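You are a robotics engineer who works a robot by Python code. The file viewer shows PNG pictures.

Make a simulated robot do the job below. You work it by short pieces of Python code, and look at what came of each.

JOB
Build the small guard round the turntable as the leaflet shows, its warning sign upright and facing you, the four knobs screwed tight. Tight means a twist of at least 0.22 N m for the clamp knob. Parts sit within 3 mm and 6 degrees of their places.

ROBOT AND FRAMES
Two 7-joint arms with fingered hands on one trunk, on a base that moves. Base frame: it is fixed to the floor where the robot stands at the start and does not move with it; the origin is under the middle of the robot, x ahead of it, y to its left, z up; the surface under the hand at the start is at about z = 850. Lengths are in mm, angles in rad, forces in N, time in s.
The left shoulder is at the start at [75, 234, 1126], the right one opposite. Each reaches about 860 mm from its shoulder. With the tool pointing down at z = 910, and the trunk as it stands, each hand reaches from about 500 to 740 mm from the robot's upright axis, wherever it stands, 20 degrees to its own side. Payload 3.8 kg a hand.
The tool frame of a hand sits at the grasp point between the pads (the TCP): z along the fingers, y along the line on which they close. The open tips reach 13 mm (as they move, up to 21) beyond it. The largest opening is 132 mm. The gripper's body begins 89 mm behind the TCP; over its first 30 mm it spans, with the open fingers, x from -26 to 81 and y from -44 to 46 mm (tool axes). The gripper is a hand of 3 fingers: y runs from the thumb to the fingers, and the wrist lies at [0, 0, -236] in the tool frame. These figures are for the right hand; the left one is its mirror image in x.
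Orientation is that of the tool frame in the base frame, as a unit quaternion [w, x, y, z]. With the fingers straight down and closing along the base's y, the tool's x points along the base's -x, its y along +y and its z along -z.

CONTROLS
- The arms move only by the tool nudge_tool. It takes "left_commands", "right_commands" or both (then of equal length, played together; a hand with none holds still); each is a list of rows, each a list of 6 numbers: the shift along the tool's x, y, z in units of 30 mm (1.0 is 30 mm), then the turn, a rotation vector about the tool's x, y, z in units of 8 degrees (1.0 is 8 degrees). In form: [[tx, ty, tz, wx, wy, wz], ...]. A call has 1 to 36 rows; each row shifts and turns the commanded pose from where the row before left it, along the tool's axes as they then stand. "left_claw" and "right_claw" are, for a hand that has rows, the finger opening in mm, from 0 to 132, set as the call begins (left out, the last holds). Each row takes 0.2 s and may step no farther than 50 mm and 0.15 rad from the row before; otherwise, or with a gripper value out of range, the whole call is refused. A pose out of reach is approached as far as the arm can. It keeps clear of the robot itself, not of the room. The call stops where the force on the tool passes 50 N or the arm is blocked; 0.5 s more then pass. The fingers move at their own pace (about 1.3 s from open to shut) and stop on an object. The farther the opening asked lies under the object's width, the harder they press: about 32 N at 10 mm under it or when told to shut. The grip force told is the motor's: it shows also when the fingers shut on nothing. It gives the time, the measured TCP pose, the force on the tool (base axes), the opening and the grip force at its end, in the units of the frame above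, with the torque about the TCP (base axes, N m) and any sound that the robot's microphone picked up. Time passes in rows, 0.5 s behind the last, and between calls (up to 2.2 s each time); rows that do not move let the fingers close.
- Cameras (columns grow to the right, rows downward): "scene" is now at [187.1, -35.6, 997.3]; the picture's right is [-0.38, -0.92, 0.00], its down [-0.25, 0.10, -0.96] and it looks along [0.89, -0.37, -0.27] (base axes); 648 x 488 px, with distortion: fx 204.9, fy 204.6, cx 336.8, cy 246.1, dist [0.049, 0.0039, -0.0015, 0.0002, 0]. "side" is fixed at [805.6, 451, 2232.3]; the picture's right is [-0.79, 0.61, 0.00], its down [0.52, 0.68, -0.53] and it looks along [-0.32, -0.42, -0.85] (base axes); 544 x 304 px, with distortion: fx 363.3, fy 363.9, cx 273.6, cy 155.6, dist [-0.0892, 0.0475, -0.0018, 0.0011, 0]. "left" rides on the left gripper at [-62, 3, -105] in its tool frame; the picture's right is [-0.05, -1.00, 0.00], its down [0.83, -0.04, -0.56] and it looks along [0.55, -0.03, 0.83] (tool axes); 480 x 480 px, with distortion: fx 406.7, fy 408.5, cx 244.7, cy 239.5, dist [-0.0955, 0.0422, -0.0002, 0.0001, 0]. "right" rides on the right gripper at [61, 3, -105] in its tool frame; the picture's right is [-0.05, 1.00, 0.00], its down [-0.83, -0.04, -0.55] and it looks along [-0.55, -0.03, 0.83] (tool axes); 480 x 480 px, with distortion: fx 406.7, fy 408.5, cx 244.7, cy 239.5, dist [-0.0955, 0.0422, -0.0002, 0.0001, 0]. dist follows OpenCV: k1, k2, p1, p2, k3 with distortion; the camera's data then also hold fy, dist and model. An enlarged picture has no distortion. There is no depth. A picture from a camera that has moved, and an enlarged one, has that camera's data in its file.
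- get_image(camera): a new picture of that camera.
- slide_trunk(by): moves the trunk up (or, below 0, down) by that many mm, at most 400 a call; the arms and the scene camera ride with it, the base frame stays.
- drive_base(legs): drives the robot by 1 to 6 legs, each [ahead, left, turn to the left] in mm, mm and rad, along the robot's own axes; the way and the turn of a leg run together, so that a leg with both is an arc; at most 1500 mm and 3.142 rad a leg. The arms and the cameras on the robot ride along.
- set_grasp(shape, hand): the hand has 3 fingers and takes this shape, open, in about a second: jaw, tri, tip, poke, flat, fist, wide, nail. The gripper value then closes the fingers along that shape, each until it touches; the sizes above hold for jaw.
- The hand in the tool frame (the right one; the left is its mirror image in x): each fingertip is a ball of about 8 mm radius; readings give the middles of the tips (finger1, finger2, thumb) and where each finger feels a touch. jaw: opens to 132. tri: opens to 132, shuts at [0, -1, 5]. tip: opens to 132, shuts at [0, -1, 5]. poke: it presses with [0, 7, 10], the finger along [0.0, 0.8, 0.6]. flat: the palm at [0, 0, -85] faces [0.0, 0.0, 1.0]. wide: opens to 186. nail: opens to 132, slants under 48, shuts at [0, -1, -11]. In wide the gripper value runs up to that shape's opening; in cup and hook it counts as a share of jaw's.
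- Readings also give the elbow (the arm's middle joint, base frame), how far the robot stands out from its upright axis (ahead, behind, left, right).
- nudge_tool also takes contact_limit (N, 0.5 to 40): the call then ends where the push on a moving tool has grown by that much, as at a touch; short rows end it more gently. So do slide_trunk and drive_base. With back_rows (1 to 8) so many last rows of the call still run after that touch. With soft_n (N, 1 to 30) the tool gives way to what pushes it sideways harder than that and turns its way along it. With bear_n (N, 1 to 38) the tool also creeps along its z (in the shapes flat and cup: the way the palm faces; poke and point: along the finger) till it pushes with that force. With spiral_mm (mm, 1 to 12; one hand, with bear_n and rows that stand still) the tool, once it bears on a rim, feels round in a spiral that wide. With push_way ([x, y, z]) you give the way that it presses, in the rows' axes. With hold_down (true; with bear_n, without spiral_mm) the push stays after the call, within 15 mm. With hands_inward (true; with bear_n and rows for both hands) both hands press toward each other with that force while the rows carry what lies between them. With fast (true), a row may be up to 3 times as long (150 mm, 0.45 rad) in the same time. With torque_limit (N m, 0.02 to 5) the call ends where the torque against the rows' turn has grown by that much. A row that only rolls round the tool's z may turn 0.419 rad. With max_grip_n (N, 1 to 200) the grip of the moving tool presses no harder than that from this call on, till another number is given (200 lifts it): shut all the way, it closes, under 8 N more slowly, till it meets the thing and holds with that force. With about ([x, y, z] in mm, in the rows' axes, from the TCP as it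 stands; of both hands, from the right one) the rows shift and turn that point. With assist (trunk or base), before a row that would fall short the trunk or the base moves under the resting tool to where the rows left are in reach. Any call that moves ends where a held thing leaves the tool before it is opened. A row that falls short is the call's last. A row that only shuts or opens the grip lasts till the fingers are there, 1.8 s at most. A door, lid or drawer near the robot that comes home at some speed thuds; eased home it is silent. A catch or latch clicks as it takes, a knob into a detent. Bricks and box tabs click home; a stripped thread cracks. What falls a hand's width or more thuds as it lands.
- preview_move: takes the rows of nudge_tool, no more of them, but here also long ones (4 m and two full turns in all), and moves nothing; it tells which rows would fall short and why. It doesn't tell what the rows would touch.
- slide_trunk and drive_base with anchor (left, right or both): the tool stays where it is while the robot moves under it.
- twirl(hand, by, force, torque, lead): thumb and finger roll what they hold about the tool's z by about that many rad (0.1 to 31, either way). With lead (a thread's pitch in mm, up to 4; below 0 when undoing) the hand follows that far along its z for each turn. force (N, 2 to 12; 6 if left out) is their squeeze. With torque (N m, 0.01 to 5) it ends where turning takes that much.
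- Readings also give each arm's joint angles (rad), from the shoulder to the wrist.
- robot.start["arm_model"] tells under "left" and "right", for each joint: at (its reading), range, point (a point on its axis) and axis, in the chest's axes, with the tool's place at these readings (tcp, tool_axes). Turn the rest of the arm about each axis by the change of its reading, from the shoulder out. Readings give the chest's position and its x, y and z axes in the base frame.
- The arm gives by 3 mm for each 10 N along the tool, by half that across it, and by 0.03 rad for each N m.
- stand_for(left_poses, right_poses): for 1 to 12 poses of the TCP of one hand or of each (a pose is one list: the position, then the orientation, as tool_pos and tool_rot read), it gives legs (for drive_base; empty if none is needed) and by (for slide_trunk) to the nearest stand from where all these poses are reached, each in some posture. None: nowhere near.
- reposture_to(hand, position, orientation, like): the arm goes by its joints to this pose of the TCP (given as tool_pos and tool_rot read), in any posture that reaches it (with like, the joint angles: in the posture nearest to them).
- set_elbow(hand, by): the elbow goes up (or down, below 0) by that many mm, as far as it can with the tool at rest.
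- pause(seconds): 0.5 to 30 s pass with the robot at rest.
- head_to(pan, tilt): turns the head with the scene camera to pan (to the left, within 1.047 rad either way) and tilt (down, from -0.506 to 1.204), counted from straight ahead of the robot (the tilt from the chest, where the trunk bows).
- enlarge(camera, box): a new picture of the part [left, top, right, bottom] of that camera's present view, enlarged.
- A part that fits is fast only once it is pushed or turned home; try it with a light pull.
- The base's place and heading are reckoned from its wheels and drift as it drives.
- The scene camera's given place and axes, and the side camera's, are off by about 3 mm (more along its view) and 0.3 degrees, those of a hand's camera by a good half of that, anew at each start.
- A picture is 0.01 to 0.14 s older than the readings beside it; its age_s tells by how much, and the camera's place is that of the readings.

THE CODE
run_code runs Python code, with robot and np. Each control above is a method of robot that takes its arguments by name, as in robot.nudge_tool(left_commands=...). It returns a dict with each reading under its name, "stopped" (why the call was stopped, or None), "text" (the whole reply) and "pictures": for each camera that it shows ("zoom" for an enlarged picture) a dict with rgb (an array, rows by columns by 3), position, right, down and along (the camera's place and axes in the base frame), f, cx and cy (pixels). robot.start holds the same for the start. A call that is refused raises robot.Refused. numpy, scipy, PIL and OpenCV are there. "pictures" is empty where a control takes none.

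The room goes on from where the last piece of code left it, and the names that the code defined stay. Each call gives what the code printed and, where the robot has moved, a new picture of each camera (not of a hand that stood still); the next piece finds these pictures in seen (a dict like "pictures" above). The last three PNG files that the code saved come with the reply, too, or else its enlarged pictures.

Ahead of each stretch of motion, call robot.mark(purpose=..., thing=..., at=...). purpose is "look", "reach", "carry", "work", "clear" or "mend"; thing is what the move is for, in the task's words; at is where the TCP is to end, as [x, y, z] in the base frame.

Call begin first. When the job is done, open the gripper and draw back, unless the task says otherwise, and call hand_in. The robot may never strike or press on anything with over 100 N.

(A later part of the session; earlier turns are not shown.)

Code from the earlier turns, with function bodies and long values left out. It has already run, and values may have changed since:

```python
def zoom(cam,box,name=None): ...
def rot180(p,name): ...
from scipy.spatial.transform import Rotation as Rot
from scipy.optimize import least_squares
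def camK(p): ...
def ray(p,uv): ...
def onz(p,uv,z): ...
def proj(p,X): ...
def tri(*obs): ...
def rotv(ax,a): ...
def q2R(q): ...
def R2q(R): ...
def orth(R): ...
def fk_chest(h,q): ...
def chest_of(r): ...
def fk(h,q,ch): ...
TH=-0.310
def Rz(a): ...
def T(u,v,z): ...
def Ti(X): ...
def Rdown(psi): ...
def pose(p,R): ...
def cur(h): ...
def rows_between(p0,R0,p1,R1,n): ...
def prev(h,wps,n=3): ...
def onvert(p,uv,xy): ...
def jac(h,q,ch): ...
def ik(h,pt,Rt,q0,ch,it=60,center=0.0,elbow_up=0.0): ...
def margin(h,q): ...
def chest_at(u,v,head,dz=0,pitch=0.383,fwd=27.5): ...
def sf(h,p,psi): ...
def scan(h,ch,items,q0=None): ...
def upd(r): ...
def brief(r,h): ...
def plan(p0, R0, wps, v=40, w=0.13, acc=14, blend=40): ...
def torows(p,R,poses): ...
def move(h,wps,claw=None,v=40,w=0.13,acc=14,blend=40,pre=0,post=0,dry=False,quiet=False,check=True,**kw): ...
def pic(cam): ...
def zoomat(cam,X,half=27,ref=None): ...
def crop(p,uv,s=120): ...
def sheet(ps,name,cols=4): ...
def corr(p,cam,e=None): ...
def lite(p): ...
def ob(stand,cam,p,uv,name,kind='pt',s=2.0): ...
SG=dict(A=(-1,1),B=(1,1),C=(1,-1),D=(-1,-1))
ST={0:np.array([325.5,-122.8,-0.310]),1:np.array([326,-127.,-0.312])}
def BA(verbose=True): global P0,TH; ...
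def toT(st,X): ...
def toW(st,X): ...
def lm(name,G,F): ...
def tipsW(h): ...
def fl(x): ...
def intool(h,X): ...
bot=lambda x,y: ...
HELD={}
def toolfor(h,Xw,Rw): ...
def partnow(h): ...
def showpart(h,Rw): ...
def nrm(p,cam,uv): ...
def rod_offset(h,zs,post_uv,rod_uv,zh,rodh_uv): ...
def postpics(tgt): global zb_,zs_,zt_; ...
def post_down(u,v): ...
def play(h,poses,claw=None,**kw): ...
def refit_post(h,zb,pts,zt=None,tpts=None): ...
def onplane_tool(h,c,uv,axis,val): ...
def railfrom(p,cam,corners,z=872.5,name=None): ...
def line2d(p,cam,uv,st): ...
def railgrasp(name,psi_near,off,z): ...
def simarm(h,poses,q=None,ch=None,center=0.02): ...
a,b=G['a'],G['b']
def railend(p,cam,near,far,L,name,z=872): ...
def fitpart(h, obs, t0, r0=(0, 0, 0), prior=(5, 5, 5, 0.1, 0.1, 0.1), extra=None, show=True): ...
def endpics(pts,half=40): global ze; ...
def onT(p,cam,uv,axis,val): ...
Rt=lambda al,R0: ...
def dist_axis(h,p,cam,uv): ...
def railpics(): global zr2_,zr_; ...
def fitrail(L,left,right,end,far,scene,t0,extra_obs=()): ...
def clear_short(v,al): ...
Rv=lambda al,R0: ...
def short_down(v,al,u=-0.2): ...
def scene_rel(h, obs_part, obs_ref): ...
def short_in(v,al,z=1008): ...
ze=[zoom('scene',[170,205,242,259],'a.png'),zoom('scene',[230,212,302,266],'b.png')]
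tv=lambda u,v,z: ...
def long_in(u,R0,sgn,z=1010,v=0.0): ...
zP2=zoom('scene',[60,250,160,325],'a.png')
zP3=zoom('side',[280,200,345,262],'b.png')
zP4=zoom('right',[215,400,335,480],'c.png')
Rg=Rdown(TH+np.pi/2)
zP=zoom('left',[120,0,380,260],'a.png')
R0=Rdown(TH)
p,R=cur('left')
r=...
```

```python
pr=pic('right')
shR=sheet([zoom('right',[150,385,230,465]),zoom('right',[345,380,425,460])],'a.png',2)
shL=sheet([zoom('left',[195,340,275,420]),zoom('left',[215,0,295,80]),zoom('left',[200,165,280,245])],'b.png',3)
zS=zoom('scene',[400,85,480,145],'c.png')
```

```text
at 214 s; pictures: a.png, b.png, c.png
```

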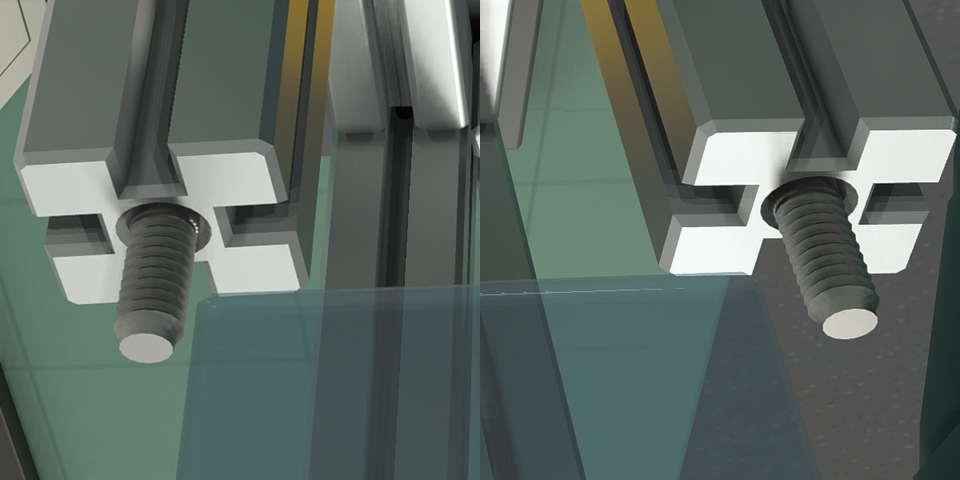

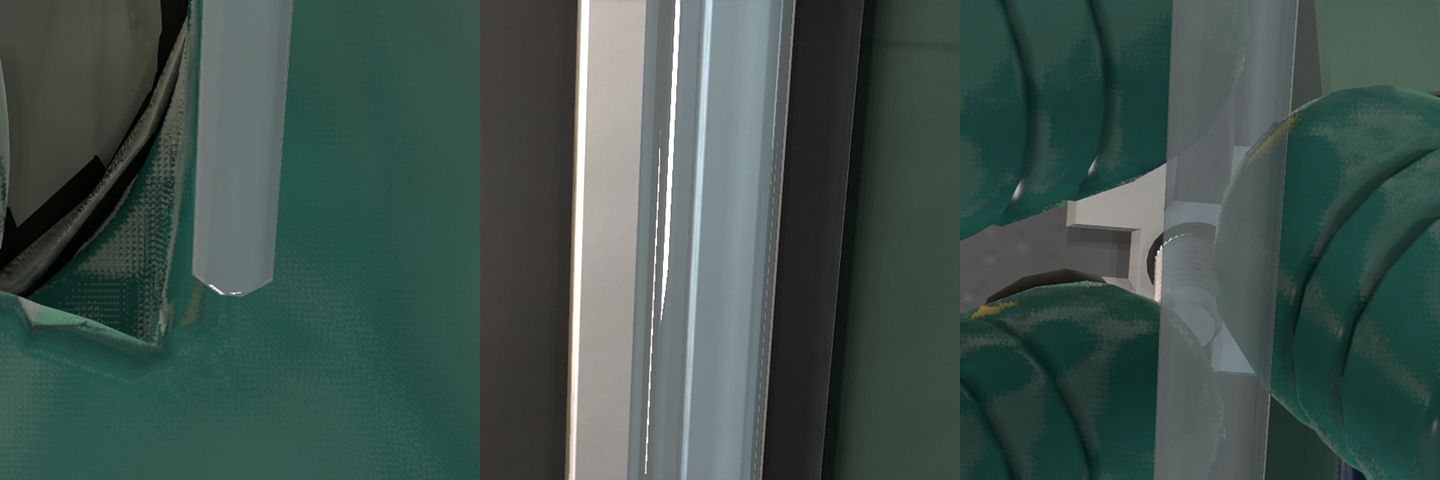

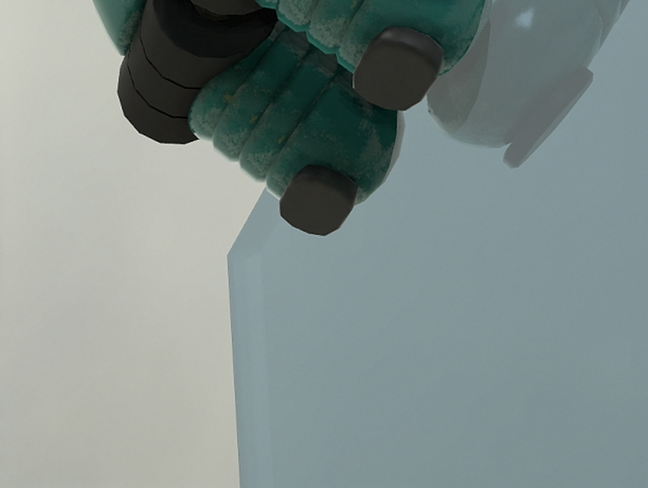

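```python
def fitrel(h,obs,refs,t0,r0=(0,0,0),prior=(4,4,3,0.1,0.05,0.05),extra=None,sig_h=0.8,sig_e=0.25):
    # like fitpart, but each outside camera gets a small shift from fixed reference points in the same picture
    p,R=cur(h);cams=sorted({o[0] for o in obs}|{o[0] for o in refs});ne=len(extra[0]) if extra else 0
    def prep(o): c=corr(o[1],o[0]);cc,v=ray(c,o[2]);return cc,v,camK(c)[2]
    po=[prep(o) for o in obs];pr_=[prep(o) for o in refs]
    x0=np.r_[t0,r0,extra[0] if extra else [],np.zeros(3*len(cams))]
    def err(X,D,cc,v,Rc):
        if D is not None: n=np.cross(v,D);return np.array([n@(X-cc)/np.linalg.norm(n)])
        Y=Rc@(X-cc);vc=Rc@v;return Y[:2]-vc[:2]/vc[2]*Y[2]
    def res(x,det=False):
        Rp=Rot.from_rotvec(x[3:6]).as_matrix();out=[];Ds=[];sh={c:x[6+ne+3*i:9+ne+3*i] for i,c in enumerate(cams)}
        for o,(cc,v,Rc) in zip(obs,po):
            M=o[3](x[6:6+ne]) if callable(o[3]) else o[3];X=R@(Rp@np.array(M,float)+x[:3])+p
            e=err(X,R@Rp[:,o[4]] if len(o)>4 else None,cc+sh[o[0]],v,Rc);Ds.append(e.round(1).tolist());out+=list(e/sig_e)
        for o,(cc,v,Rc) in zip(refs,pr_):
            e=err(T(*o[3]),Rz(TH)[:,o[4]] if len(o)>4 else None,cc+sh[o[0]],v,Rc);Ds.append(('ref',e.round(1).tolist()));out+=list(e/0.3)
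        if det: return Ds,{c:(Rz(-TH)@s).round(1) for c,s in sh.items()}
        out+=list((x[:6]-x0[:6])/np.array(prior))
        if extra: out+=list((x[6:6+ne]-x0[6:6+ne])/np.array(extra[1]))
        out+=list(x[6+ne:]/1.2)
        return np.array(out)
    o=least_squares(res,x0,x_scale='jac')
    print('t',o.x[:3],'rot(mrad)',o.x[3:6]*1000,'extra',o.x[6:6+ne],'res',*res(o.x,True))
    return o.x[:3],Rot.from_rotvec(o.x[3:6]).as_matrix(),o.x[6:6+ne]
TIP={k:(s[0]*a,s[1]*b,1050.4) for k,s in SG.items()}
cP=1.6;hT=2.5
def E(sx,dx,y,z): return lambda e:(sx*(e[0]/2-dx),y,z if z<70 else e[1]-(140-z))
obs=[('scene',ze[1],(328,203),E(-1,cP,hT,140-cP)),('scene',ze[1],(317,0),E(-1,cP,hT,50),2),('scene',zS,(227,256),E(-1,cP,hT,cP)),('scene',zS,(240,488),E(-1,cP,hT,50),2),
('scene',ze[0],(407,120),E(1,cP,-hT,50),2),('scene',ze[0],(400,0),E(1,cP,-hT,50),2),('scene',ze[0],(150,249),E(0,0,-1,140),0),('scene',ze[1],(500,173),E(0,0,-1,140),0),
('right',shR[0],(196,312),E(-1,0,-0.9,50),2),('right',shR[0],(176,478),E(-1,0,-0.9,50),2),('right',shR[0],(400,287),E(0,0,0.9,140),0),
('right',shR[1],(765,292),E(1,0,-0.9,50),2),('right',shR[1],(820,478),E(1,0,-0.9,50),2),('right',shR[1],(600,276),E(0,0,0.9,140),0),
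('left',shL[0],(192,275),E(1,cP,hT,cP)),('left',shL[0],(273,279),E(1,cP,-hT,cP)),('left',shL[1],(795,0),E(0,0,-hT,cP),0),('left',shL[1],(646,0),E(0,0,hT,cP),0)]
refs=[('scene',ze[1],(284,207),TIP['C']),('scene',ze[0],(392,132),TIP['D']),('right',shR[0],(146,348),TIP['C']),('right',shR[1],(850,324),TIP['D'])]
tp,Rp,ex=fitrel('left',obs,refs,(0.4,-0.5,-12),extra=([130,139.5],[3,2]))
HELD['left']=(tp+Rp@[0,0,ex[1]],Rp);showpart('left',R0)
```

```text
t [  0.83  -0.92 -12.48] rot(mrad) [54.67  1.09 -0.85] extra [132.09 140.47] res [[0.1, 0.0], [-0.1], [-0.0, -0.1], [0.0], [0.1], [0.0], [-0.0], [0.4], [-0.0], [-0.0], [0.3], [-0.1], [0.2], [0.2], [0.1, -0.1], [0.1, 0.0], [0.1], [0.0], ('ref', [-0.2, -0.2]), ('ref', [-0.1, -0.3]), ('ref', [-0.0, -0.3]), ('ref', [0.0, -0.3])] {'left': array([ 1.3, -0.5, -1.8]), 'right': array([-0.7, -0.7,  0.8]), 'scene': array([-0.2, -0. , -0.5])}
part T [   2.21 -116.73 1048.33] rot err mrad (table axes) [-56.3  -1.4   7.3]
at 214 s; pictures: none, as the robot has not moved
```

```python
r=move('left',[(*toolfor('left',T(0,-109.9,1046),R0),1),toolfor('left',T(0,-109.9,1040.5),R0)],v=4,acc=2,post=2)
showpart('left',R0)
endpics([T(-62,-b,1043),T(62,-b,1043)],half=27)
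shR=sheet([zoom('right',[150,385,230,465]),zoom('right',[345,380,425,460])],'c.png',2)
```

```text
t=215.3 stop=None pos=[290.0, -229.5, 1167.2] T=[   1.7 -108.8 1167.2] F=[0.5, 0.8, -1.3] M=[0.0, 0.05, 0.0] w=0.9 g=24.8
   q=[2.569, 0.487, -1.333, 1.251, -0.991, 1.831, -0.168] elbowT=[ -72.  158. 1325.] tips=[[-12.0, 7.2, 4.9], [11.6, 7.9, 5.0], [-0.1, -9.4, 2.8]] chest=[-38.5, -30.7, 1115.3]
   left_touch: [[-12.3, 2.0, 5.3], [11.6, 1.5, 3.7], [-1.0, -2.0, 4.2]]
   left joints allow a turn about the tool's z of: [2.793, -3.491]
part T [   1.35 -110.32 1039.14] rot err mrad (table axes) [ 0.9 -4.2  1. ]
at 215 s; pictures: scene, left, side, a.png, b.png, c.png
```

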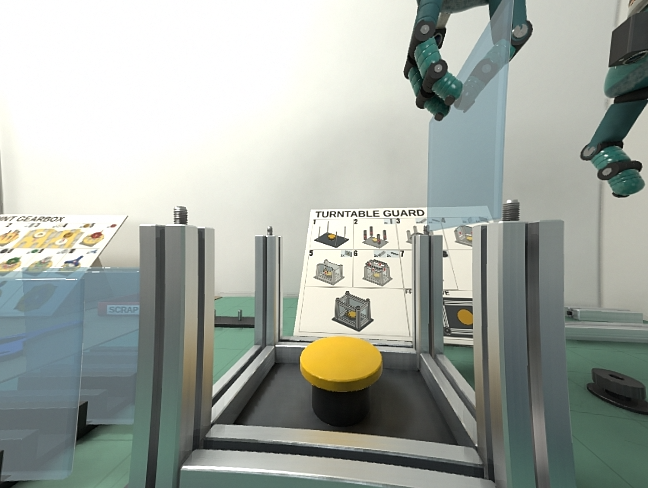

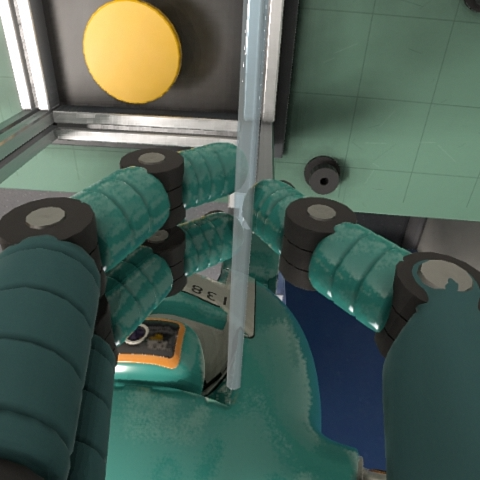

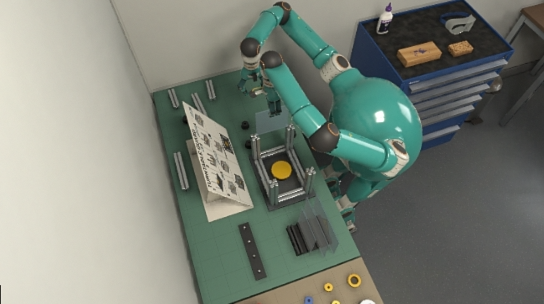

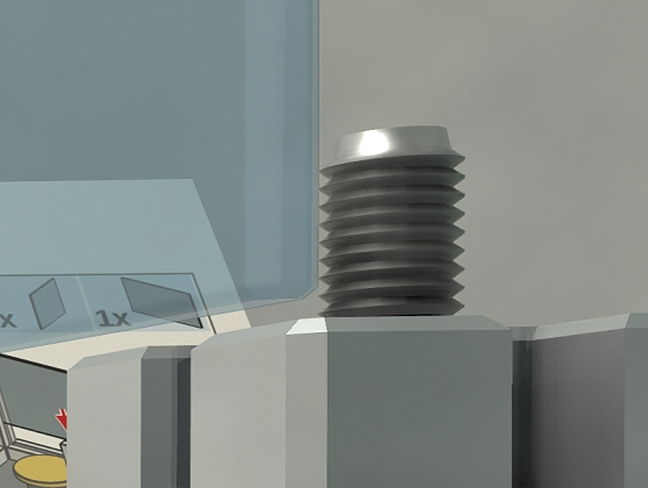

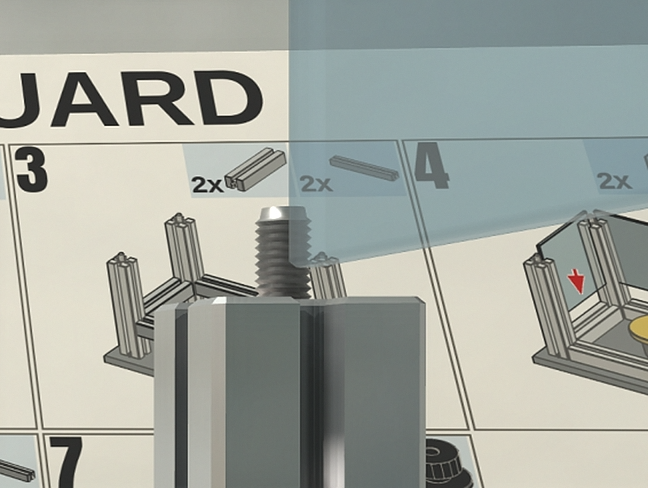

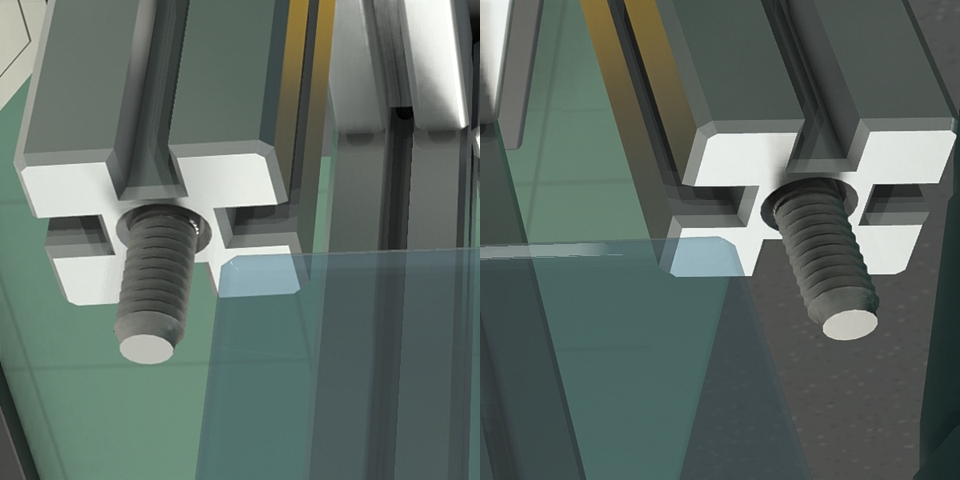

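```python
PS,PH=132.,140.4
def M(sx,dx,y,z,L=None): return (sx*((L or PS)/2-dx),y,z if z<70 else PH-(140-z))
def held_top(h): t,Rp=HELD[h];return t-Rp@[0,0,PH],Rot.from_matrix(Rp).as_rotvec()
obs=[('scene',ze[1],(289,258),M(-1,cP,hT,140-cP)),('scene',ze[1],(288,0),M(-1,cP,hT,50),2),('scene',ze[0],(318,280),M(1,cP,-hT,50),2),('scene',ze[0],(318,0),M(1,cP,-hT,50),2),('scene',ze[0],(150,321),M(0,0,-1,140),0),
('right',shR[0],(220,272),M(-1,0,-0.9,50),2),('right',shR[0],(195,478),M(-1,0,-0.9,50),2),('right',shR[0],(400,249),M(0,0,0.9,140),0),
('right',shR[1],(739,253),M(1,0,-0.9,50),2),('right',shR[1],(812,478),M(1,0,-0.9,50),2),('right',shR[1],(600,240),M(0,0,0.9,140),0)]
refs=[('scene',ze[1],(283,207),TIP['C']),('scene',ze[0],(391,132),TIP['D']),('right',shR[0],(146,349),TIP['C']),('right',shR[1],(850,325),TIP['D'])]
tp,Rp,_=fitrel('left',obs,refs,*held_top('left'),prior=(1.5,1.5,1,0.006,0.006,0.006))
HELD['left']=(tp+Rp@[0,0,PH],Rp);showpart('left',R0)
print('slot C',[onT(shR[0],'right',uv,2,1036.5).round(1) for uv in [(214,206),(285,203),(224,248),(294,245)]])
print('slot D',[onT(shR[1],'right',uv,2,1036.5).round(1) for uv in [(683,185),(757,184),(678,228),(748,226)]])
```

```text
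t [  0.32  -0.54 -13.23] rot(mrad) [57.87  4.56 -0.43] extra [] res [[-0.0, 0.1], [-0.1], [-0.1], [-0.1], [0.4], [-0.0], [-0.1], [0.2], [-0.0], [0.1], [0.3], ('ref', [-0.2, -0.3]), ('ref', [-0.2, -0.4]), ('ref', [-0.0, -0.3]), ('ref', [0.1, -0.4])] {'right': array([-0.7, -0.6,  0.7]), 'scene': array([-0.5, -0.1, -0.6])}
part T [   1.37 -110.43 1039.98] rot err mrad (table axes) [-2.3 -0.7  0.6]
slot C [array([  68.9, -114.6, 1036.5]), array([  60.7, -114.7, 1036.5]), array([  68.9, -106.3, 1036.5]), array([  60.6, -106.4, 1036.5])]
slot D [array([ -58.7, -115.5, 1036.5]), array([ -67.1, -115.2, 1036.5]), array([ -59.2, -107.1, 1036.5]), array([ -67.3, -107. , 1036.5])]
at 215 s; pictures: none, as the robot has not moved
```

```python
def panel_down(u,v,Rw,lim=4):
    X,_=partnow('left')
    r=move('left',[(*toolfor('left',T(u,v,X[2]-1),Rw),0.3),(*toolfor('left',T(u,v,1020),Rw),1),toolfor('left',T(u,v,873),Rw)],v=8,acc=1.5,contact_limit=lim)
    showpart('left',Rw);return r
r=panel_down(0.3,-110.3,R0)
zR=zoom('right',[140,220,440,480],'c.png')
zoom('scene',[380,200,560,488],'a.png')
```

```text
t=223.1 stop=stopped in row 26 (left hand): the force on the tool changed by as much as was asked; the commanded pose now lies on the row's line, as far along as the tool got pos=[289.1, -228.2, 1005.1] T=[   0.4 -107.9 1005.1] F=[-0.6, -1.2, 1.6] M=[0.01, 0.02, 0.05] w=1.1 g=24.8
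   q=[2.335, 0.494, -1.452, 1.583, -1.168, 1.529, -0.017] elbowT=[ -29.  174. 1260.] tips=[[-12.0, 7.2, 4.9], [11.6, 7.9, 5.0], [-0.1, -9.4, 2.8]] chest=[-38.5, -29.5, 1117.4]
   left_touch: [[-11.3, 2.6, 5.4], [12.4, 1.6, 3.3], [-0.2, -2.6, 4.6]]
   left joints allow a turn about the tool's z of: [2.967, -3.491]
   stopped in row 26 (left hand): the force on the tool changed by as much as was asked; the commanded pose now lies on the row's line, as far along as the tool got
part T [  -0.23 -109.26  877.88] rot err mrad (table axes) [-0.6  1.8 -7.5]
at 223 s; pictures: scene, left, side, c.png, a.png
```

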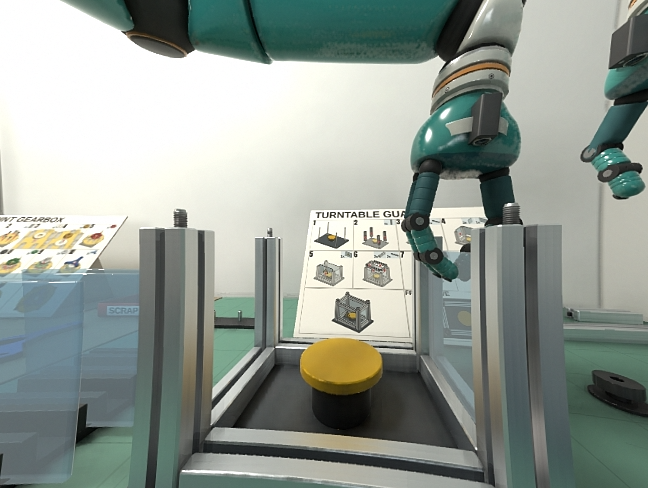

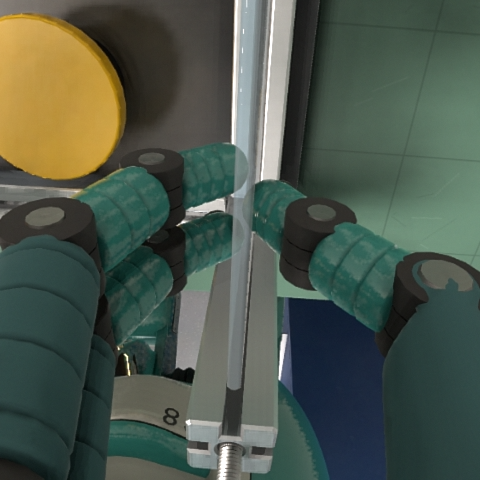

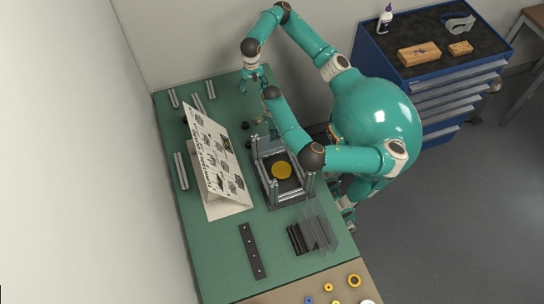

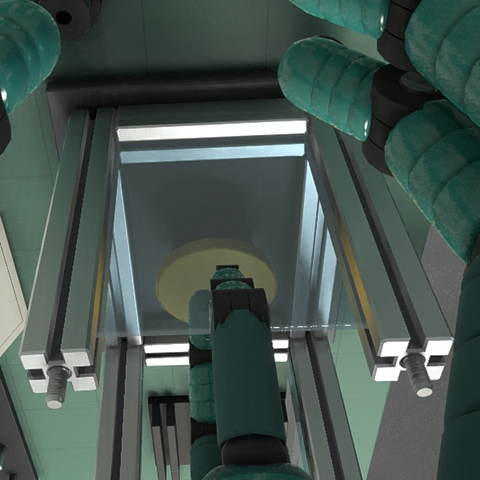

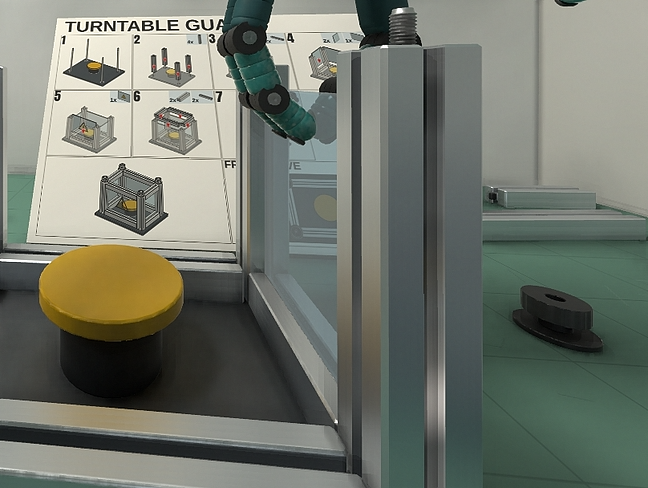

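```python
p,R=cur('left')
robot.mark(purpose='reach',thing='second short panel',at=fl(T(8.3,290,989)))
r=move('left',[(p+[0,0,72],R,22),(T(5,150,1080),Rdown(TH+1.1),30),(T(8.3,290,1070),Rg,22),(T(8.3,290,1017),Rg)],claw=13,pre=2,post=1,acc=9)
zP=zoom('left',[150,120,350,320],'a.png')
```

```text
t=228.3 stop=None pos=[421.1, 146.7, 1015.8] T=[   7.9  289.5 1015.8] F=[-0.9, 0.5, -0.4] M=[0.0, 0.0, 0.0] w=14.1 g=0.0
   q=[2.323, 1.695, -1.684, 2.084, -1.189, 1.567, 0.838] elbowT=[-213.  492. 1243.] tips=[[-11.6, 14.0, 5.4], [12.6, 13.4, 4.8], [-0.4, -15.2, 3.6]] chest=[-37.5, -30.7, 1116.7]
   left joints allow a turn about the tool's z of: [3.84, -2.094]
at 228 s; pictures: scene, left, side, a.png
```

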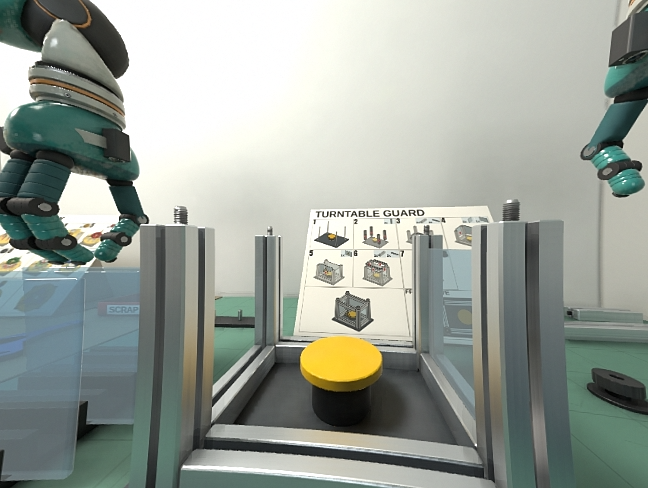

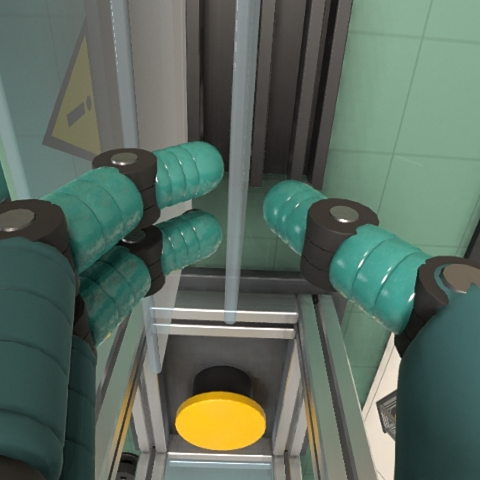

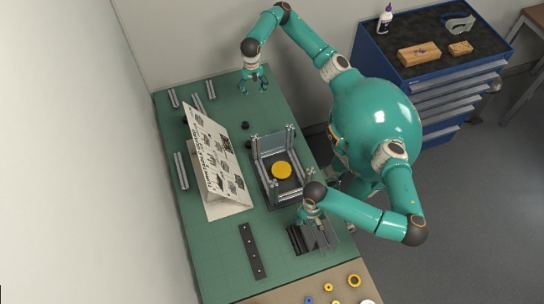

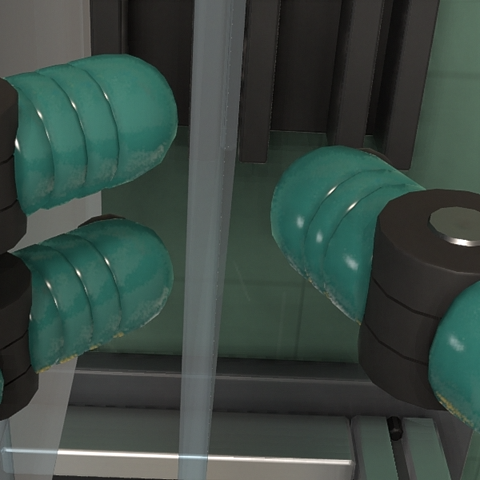

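```python
def panel_u(pts):
    X=np.array([onT(zP,'left',uv,2,997.5) for uv in pts]);print(X.round(1));return X[:,0].mean()
up=panel_u([(196,0),(236,0),(177,470),(207,470)])
r=move('left',[(T(up-0.6,290,1005),Rg,3),(T(up-0.6,290,988),Rg)],v=5,acc=4,contact_limit=4)
assert r['stopped'] is None
p,R=cur('left')
Rp=Rot.from_rotvec([0.055,0,0]).as_matrix();HELD['left']=(np.array([0.4,-0.6,998-p[2]-0.5])*[1,1,-1]+Rp@[0,0,PH],Rp);print(HELD['left'][0])
robot.mark(purpose='carry',thing='second short panel',at=fl(toolfor('left',T(0,b,878),R0)[0]))
r=move('left',[(p+[0,0,120],R,25),(*toolfor('left',T(5,250,1066),Rdown(TH+1.2)),35),(*toolfor('left',T(0,b,1066),R0),14),toolfor('left',T(0,b,1043),R0)],claw=0,pre=3,acc=8,v=34,post=2)
showpart('left',R0)
endpics([T(-62,b,1043),T(62,b,1043)],half=27)
zD=zoom('side',[262,165,322,215],'c.png')
```

```text
[[  1.7 311.  997.5]
 [  6.8 311.3 997.5]
 [  1.3 228.4 997.5]
 [  6.5 228.7 997.5]]
t=230.3 stop=stopped in row 7 (left hand): the force on the tool changed by as much as was asked; the commanded pose now lies on the row's line, as far along as the tool got pos=[415.9, 148.2, 993.9] T=[  2.5 289.3 993.9] F=[1.4, -0.7, 0.6] M=[0.05, 0.01, 0.0] w=12.9 g=0.2
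   q=[2.274, 1.709, -1.693, 2.126, -1.225, 1.515, 0.848] elbowT=[-214.  497. 1238.] tips=[[-11.6, 14.0, 5.4], [12.6, 13.4, 4.8], [-0.4, -15.2, 3.6]] chest=[-37.5, -30.7, 1116.7]
   left_touch: [[-12.6, 36.3, -2.4], [12.2, 37.0, -3.4], -]
   left joints allow a turn about the tool's z of: [3.84, -2.094]
   stopped in row 7 (left hand): the force on the tool changed by as much as was asked; the commanded pose now lies on the row's line, as far along as the tool got
Traceback (most recent call last):
  File "code105", line 6, in <module>
    assert r['stopped'] is None
           ^^^^^^^^^^^^^^^^^^^^
AssertionError
at 230 s; pictures: scene, left, side
```

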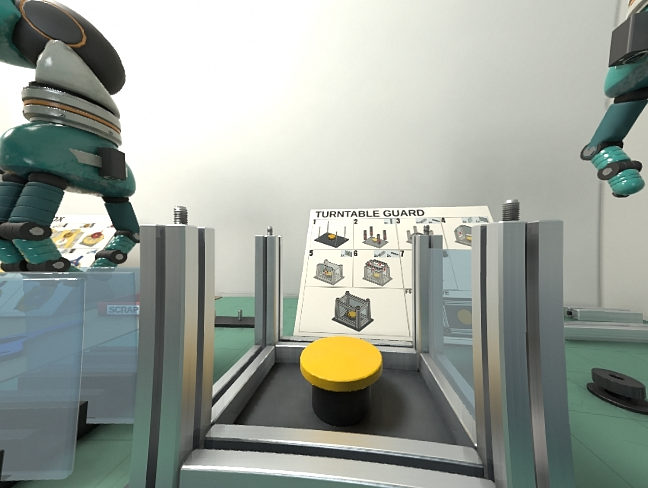

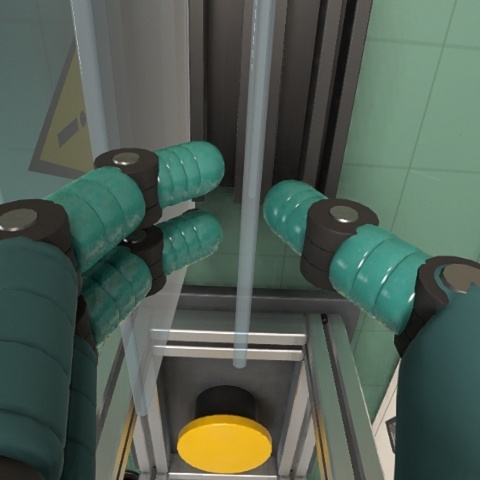

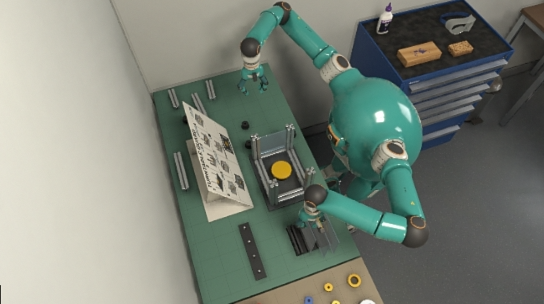

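```python
robot.mark(purpose='reach',thing='second short panel',at=fl(T(9.3,290,990)))
r=move('left',[(T(9.0,289.8,994),Rg,2),(T(9.3,290,989.5),Rg)],v=4,acc=3,contact_limit=4)
p,R=cur('left')
assert p[2]<992
Rp=Rot.from_rotvec([0.055,0,0]).as_matrix();HELD['left']=(np.array([0.4,-0.6,-(998-p[2])])+Rp@[0,0,PH],Rp);print(HELD['left'][0])
robot.mark(purpose='carry',thing='second short panel',at=fl(toolfor('left',T(0,b,878),R0)[0]))
r=move('left',[(p+[0,0,130],R,25),(*toolfor('left',T(5,250,1066),Rdown(TH+1.2)),35),(*toolfor('left',T(0,b,1066),R0),14),toolfor('left',T(0,b,1045),R0)],claw=0,pre=3,acc=8,v=34,post=2)
showpart('left',R0)
endpics([T(-62,b,1043),T(62,b,1043)],half=27)
zD=zoom('side',[262,165,322,215],'c.png')
```

```text
t=231.5 stop=None pos=[422.2, 147.1, 988.9] T=[  8.8 290.2 988.9] F=[0.0, -0.3, -0.1] M=[-0.01, 0.03, 0.03] w=14.4 g=0.1
   q=[2.258, 1.702, -1.693, 2.115, -1.236, 1.492, 0.841] elbowT=[-211.  493. 1239.] tips=[[-11.8, 15.2, 5.4], [11.9, 15.2, 5.0], [-0.4, -15.2, 3.6]] chest=[-37.5, -30.6, 1116.7]
   left joints allow a turn about the tool's z of: [3.84, -2.094]
[  0.4   -8.32 131.09]
t=237.0 stop=None pos=[357.7, -21.7, 1176.2] T=[   0.6  109.7 1176.2] F=[-1.1, 0.4, -0.6] M=[0.0, 0.0, 0.0] w=0.4 g=25.4
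   q=[2.512, 1.129, -1.356, 1.752, -0.935, 1.878, -0.312] elbowT=[-108.  360. 1320.] tips=[[-11.6, 7.8, 4.7], [11.8, 8.0, 4.9], [-0.4, -9.2, 4.3]] chest=[-37.7, -30.6, 1117.2]
   left_touch: [[-12.1, 4.0, 4.8], [10.7, 2.1, 4.9], [0.2, -1.6, 3.6]]
   left joints allow a turn about the tool's z of: [2.793, -3.491]
part T [   0.85  108.95 1044.85] rot err mrad (table axes) [ 2.6 -4.8 -4.2]
at 237 s; pictures: scene, left, side, a.png, b.png, c.png
```

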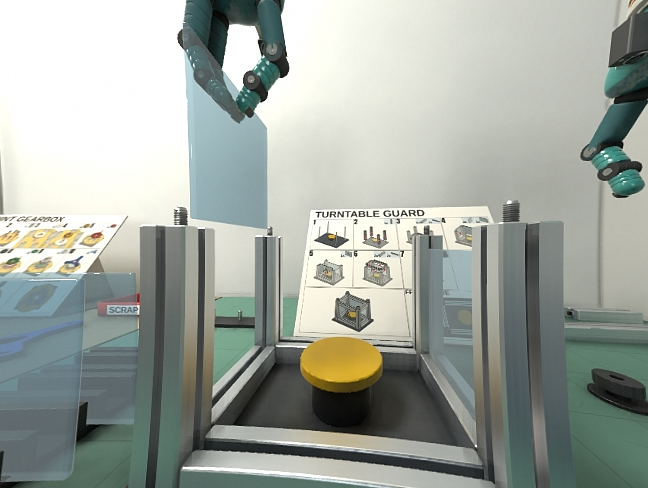

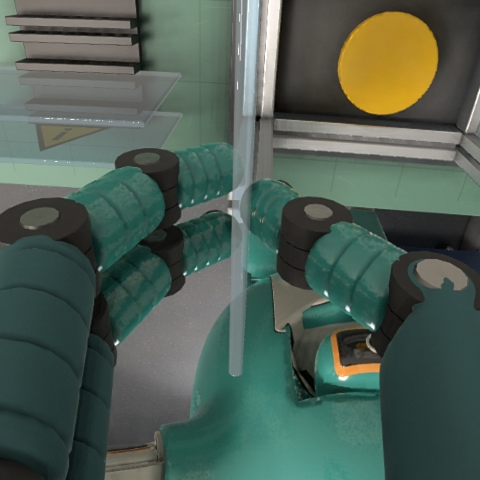

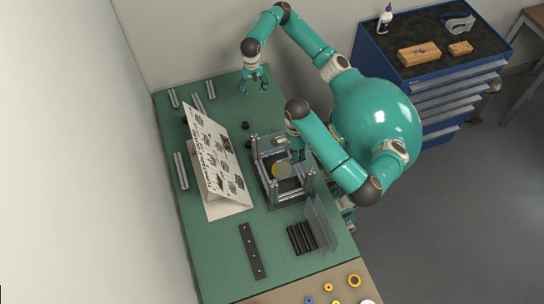

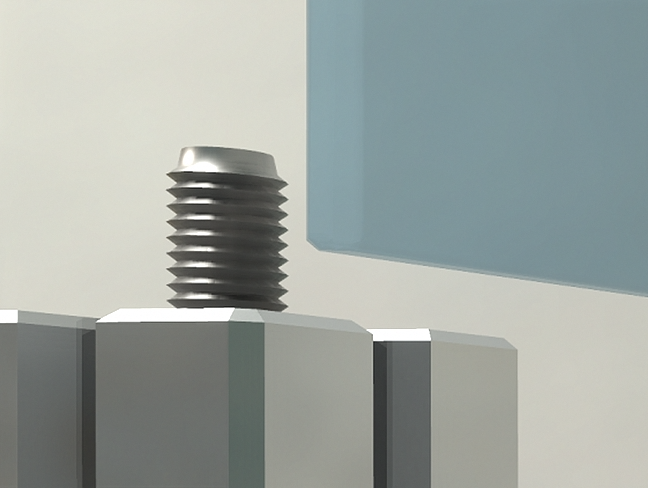

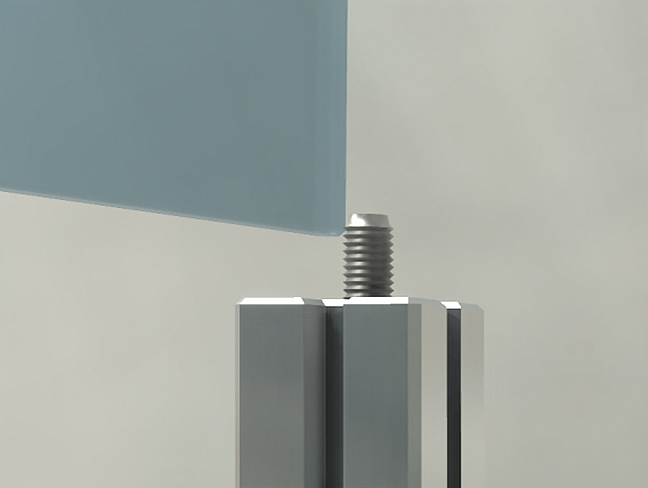

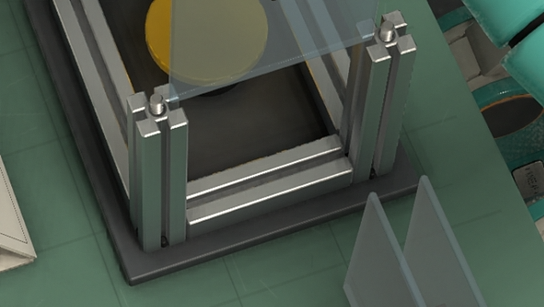

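```python
zS1=zoom('scene',[150,10,230,70],'a.png');zS2=zoom('scene',[225,95,305,155],'b.png')
def pad(p,H=480,W=480):
    q=dict(p);im=np.zeros((H,W,3),np.uint8);s=p['rgb'][:H,:W];im[:s.shape[0],:s.shape[1]]=s;q['rgb']=im;return q
shL=sheet([zoom('left',[195,325,275,405]),zoom('left',[210,0,290,80])],'c.png',2)
```

```text
at 237 s; pictures: a.png, b.png, c.png
```

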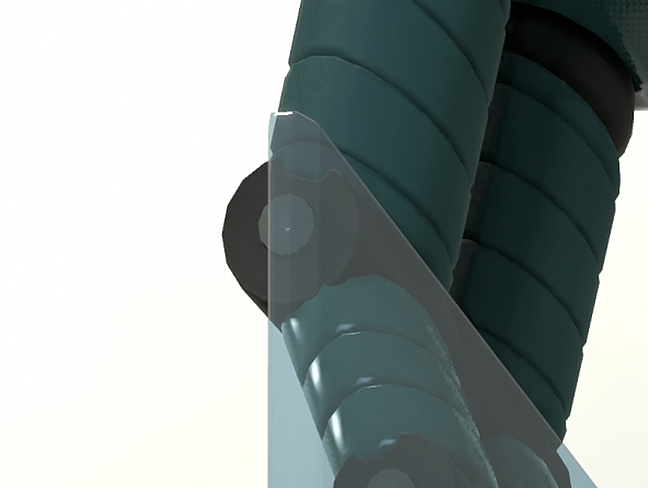

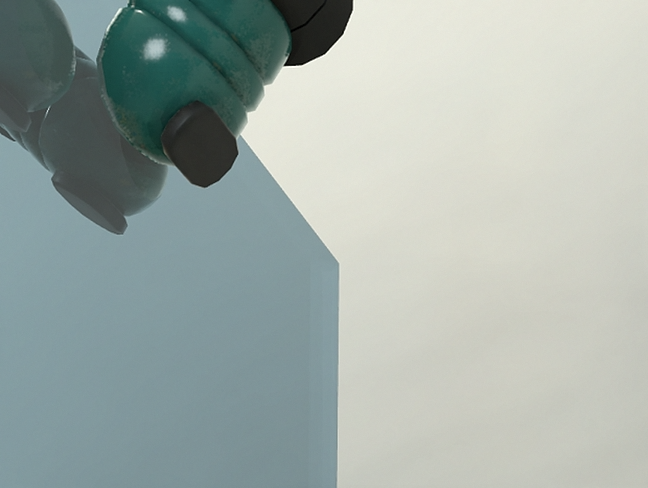

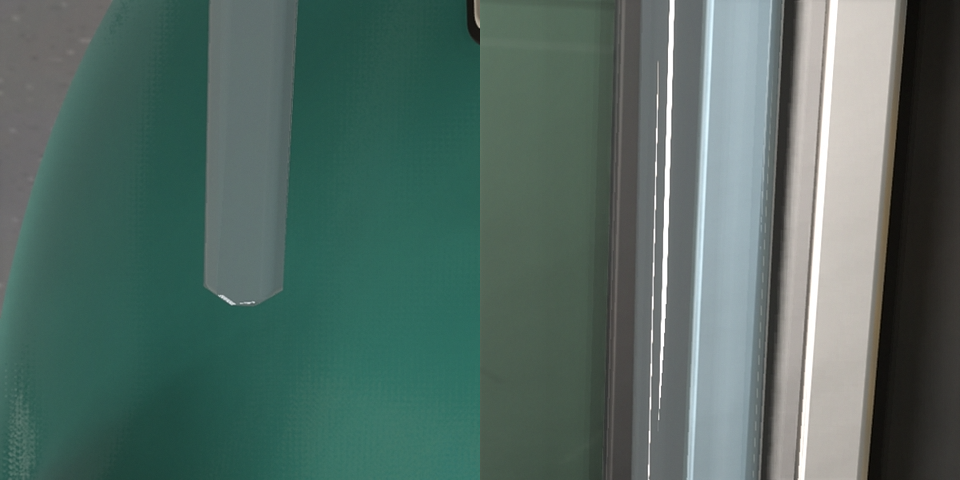

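```python
def side_here(p):
    s=max(ST);q=dict(p);Rr_=Rz(ST[s][2]-ST[0][2]);q['position']=toW(ST[s],toT(ST[0],np.array(p['position'])))
    for k in ('right','down','along'): q[k]=Rr_@np.array(p[k])
    return q
zDh=side_here(zD)
obs=[('scene',ze[0],(307,240),M(1,cP,hT,140-cP)),('scene',zS1,(270,119),M(1,cP,hT,cP)),('scene',ze[1],(344,229),M(-1,cP,-hT,140-cP)),('scene',zS2,(339,264),M(-1,cP,-hT,cP)),('scene',ze[0],(307,0),M(1,cP,hT,50),2),
('left',shL[0],(204,286),M(1,cP,hT,cP)),('left',shL[0],(283,291),M(1,cP,-hT,cP)),('left',shL[1],(781,0),M(0,0,-hT,cP),0),('left',shL[1],(640,0),M(0,0,hT,cP),0),
('side',zDh,(168,95),M(-1,0,0.9,140-cP),2),('side',zDh,(378,30),M(1,0,0.9,140-cP),2)]
refs=[('scene',ze[0],(228,152),TIP['A']),('scene',ze[1],(369,215),TIP['B']),('side',zDh,(157,99),TIP['B']),('side',zDh,(388,27),TIP['A'])]
tp,Rp,_=fitrel('left',obs,refs,*held_top('left'))
HELD['left']=(tp+Rp@[0,0,PH],Rp);showpart('left',R0)
```

```text
t [ 1.2  0.2 -9. ] rot(mrad) [ 36.86 -12.78 -15.07] extra [] res [[-0.4, -0.3], [-0.2, 0.6], [0.2, 0.0], [0.2, -0.3], [0.3], [-0.1, -0.0], [-0.1, -0.1], [-0.1], [-0.1], [-1.6], [1.8], ('ref', [0.1, -0.0]), ('ref', [0.5, 0.1]), ('ref', [-0.0, 0.4]), ('ref', [0.3, -0.0])] {'left': array([ 1.2, -0.7, -1.5]), 'scene': array([0.9, 1. , 0. ]), 'side': array([-0.6, -2.3, -2.3])}
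part T [   1.9   112.31 1044.85] rot err mrad (table axes) [ 20.6 -18.   10.6]
at 237 s; pictures: none, as the robot has not moved
```

```python
def panel_down(u,v,Rw,lim=4,z=873):
    X,_=partnow('left')
    r=move('left',[(*toolfor('left',T(u,v,X[2]-2),Rw),0.3),(*toolfor('left',T(u,v,1020),Rw),1),toolfor('left',T(u,v,z),Rw)],v=8,acc=1.3,contact_limit=lim)
    showpart('left',Rw);return r
r=panel_down(0.2,109.9,R0,3.5)
zD=zoom('side',[262,165,322,215],'c.png')
zoom('scene',[130,190,310,440],'a.png')
```

```text
t=245.0 stop=stopped in row 27 (left hand): the force on the tool changed by as much as was asked; the commanded pose now lies on the row's line, as far along as the tool got pos=[356.2, -21.7, 1009.5] T=[  -0.8  109.2 1009.5] F=[1.5, 0.1, 1.7] M=[0.03, 0.01, 0.01] w=0.6 g=24.8
   q=[2.232, 1.176, -1.459, 2.082, -1.171, 1.536, -0.218] elbowT=[ -85.  386. 1254.] tips=[[-11.6, 7.8, 4.7], [11.8, 7.0, 5.2], [-0.4, -9.2, 4.3]] chest=[-38.2, -30.7, 1117.2]
   left_touch: [[-11.2, 3.7, 3.9], [10.1, 1.8, 4.4], [0.5, -2.1, 3.8]]
   left joints allow a turn about the tool's z of: [2.793, -3.491]
   stopped in row 27 (left hand): the force on the tool changed by as much as was asked; the commanded pose now lies on the row's line, as far along as the tool got
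part T [ -1.64 109.9  878.12] rot err mrad (table axes) [ 5.9 -1.9  1.1]
at 245 s; pictures: scene, left, side, c.png, a.png
```

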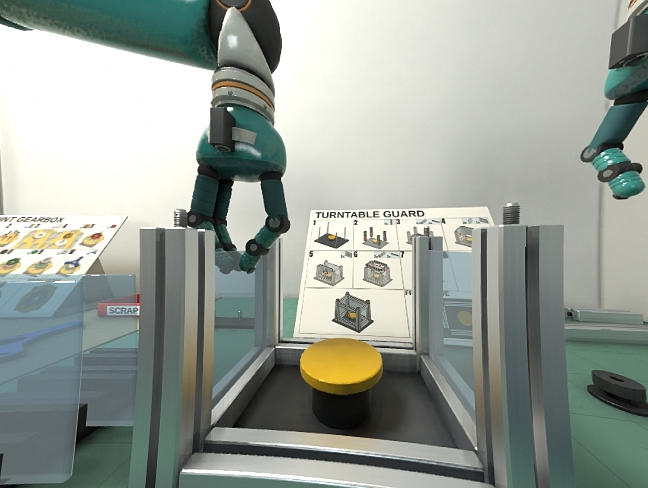

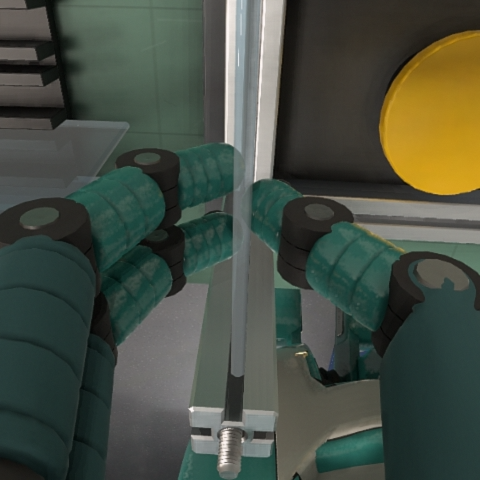

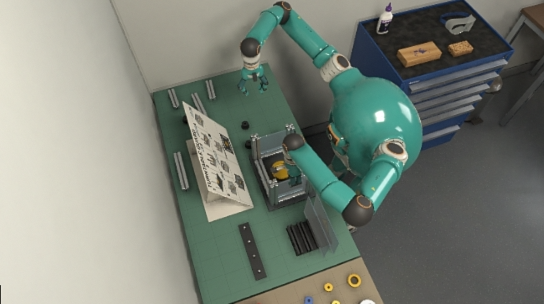

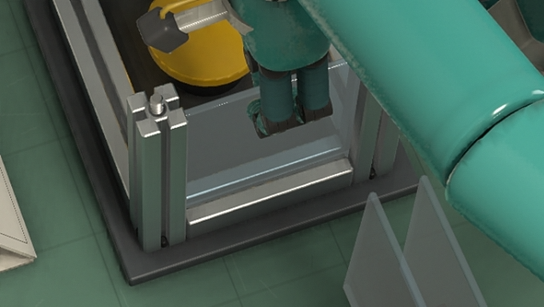

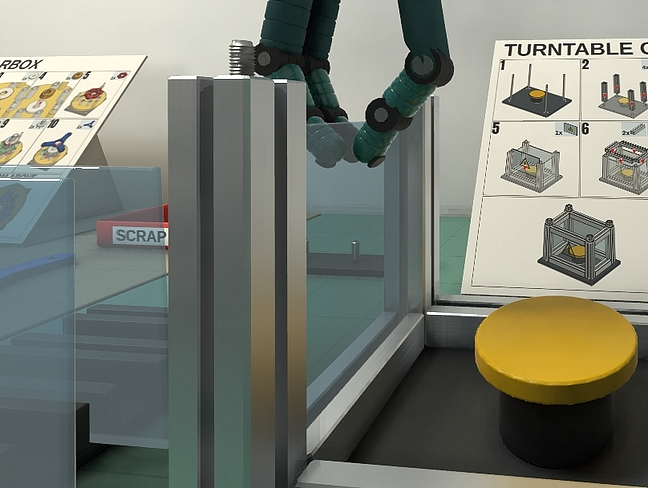

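```python
p,R=cur('left')
robot.mark(purpose='reach',thing='plain long panel',at=fl(T(-30,290,990)))
r=move('left',[(p+[0,0,70],R,20),(T(-15,200,1080),Rdown(TH+0.9),30),(T(-30.5,290,1065),Rg,20),(T(-30.5,290,1017),Rg)],claw=10,pre=2,post=1,acc=9)
zP=zoom('left',[60,120,420,480],'a.png')
```

```text
t=250.7 stop=None pos=[385.7, 160.7, 1016.7] T=[ -30.1  291.7 1016.7] F=[-0.2, 1.0, 0.1] M=[-0.01, 0.0, 0.02] w=8.8 g=0.0
   q=[2.258, 1.789, -1.574, 2.211, -1.171, 1.593, 0.88] elbowT=[-239.  504. 1235.] tips=[[-12.3, 13.2, 5.5], [11.5, 12.6, 5.0], [-0.2, -14.2, 4.1]] chest=[-37.8, -29.9, 1115.6]
   left joints allow a turn about the tool's z of: [3.84, -2.094]
at 251 s; pictures: scene, left, side, a.png
```

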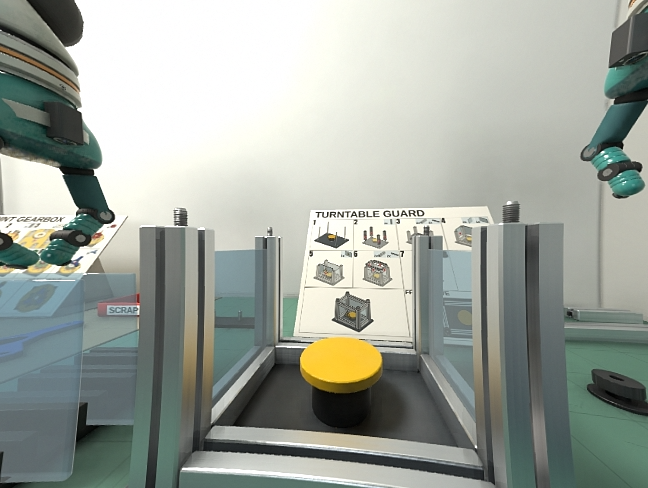

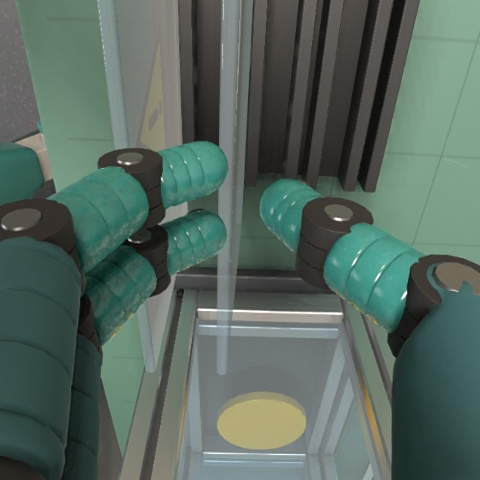

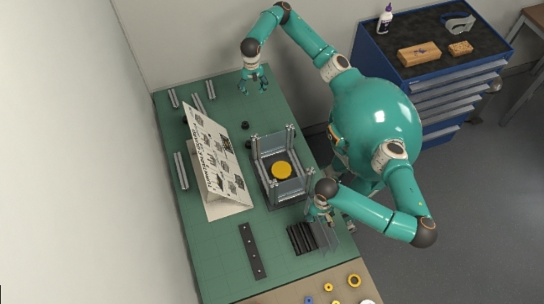

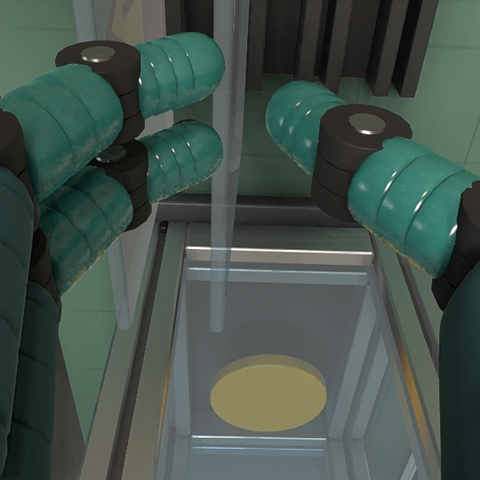

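```python
up=panel_u([(215,0),(238,0),(210,328),(225,328),(217,333)])
print('sign',[onT(zP,'left',uv,2,997.5).round(1) for uv in [(117,326),(132,326),(124,331)]])
r=move('left',[(T(up+1.5,290,1006),Rg,2),(T(up+1.5,290,997.5),Rg,2),(T(-29.7,290,994),Rg,2),(T(-29.7,290,990),Rg)],v=4,acc=3,contact_limit=4)
```

```text
[[-38.3 313.5 997.5]
 [-32.8 313.8 997.5]
 [-38.5 192.3 997.5]
 [-32.9 192.6 997.5]
 [-35.8 189.6 997.5]]
sign [array([-72.6, 191.9, 997.5]), array([-67.1, 192.2, 997.5]), array([-70.3, 189.2, 997.5])]
t=252.7 stop=None pos=[385.9, 158.8, 988.8] T=[-29.3 289.9 988.8] F=[0.2, 0.3, 0.0] M=[-0.01, -0.02, -0.02] w=8.8 g=0.1
   q=[2.197, 1.787, -1.597, 2.248, -1.227, 1.522, 0.901] elbowT=[-237.  505. 1229.] tips=[[-12.3, 13.2, 5.5], [11.5, 12.6, 5.0], [-0.2, -14.2, 4.1]] chest=[-37.8, -29.8, 1115.6]
   left joints allow a turn about the tool's z of: [3.84, -2.094]
at 253 s; pictures: scene, left, side
```

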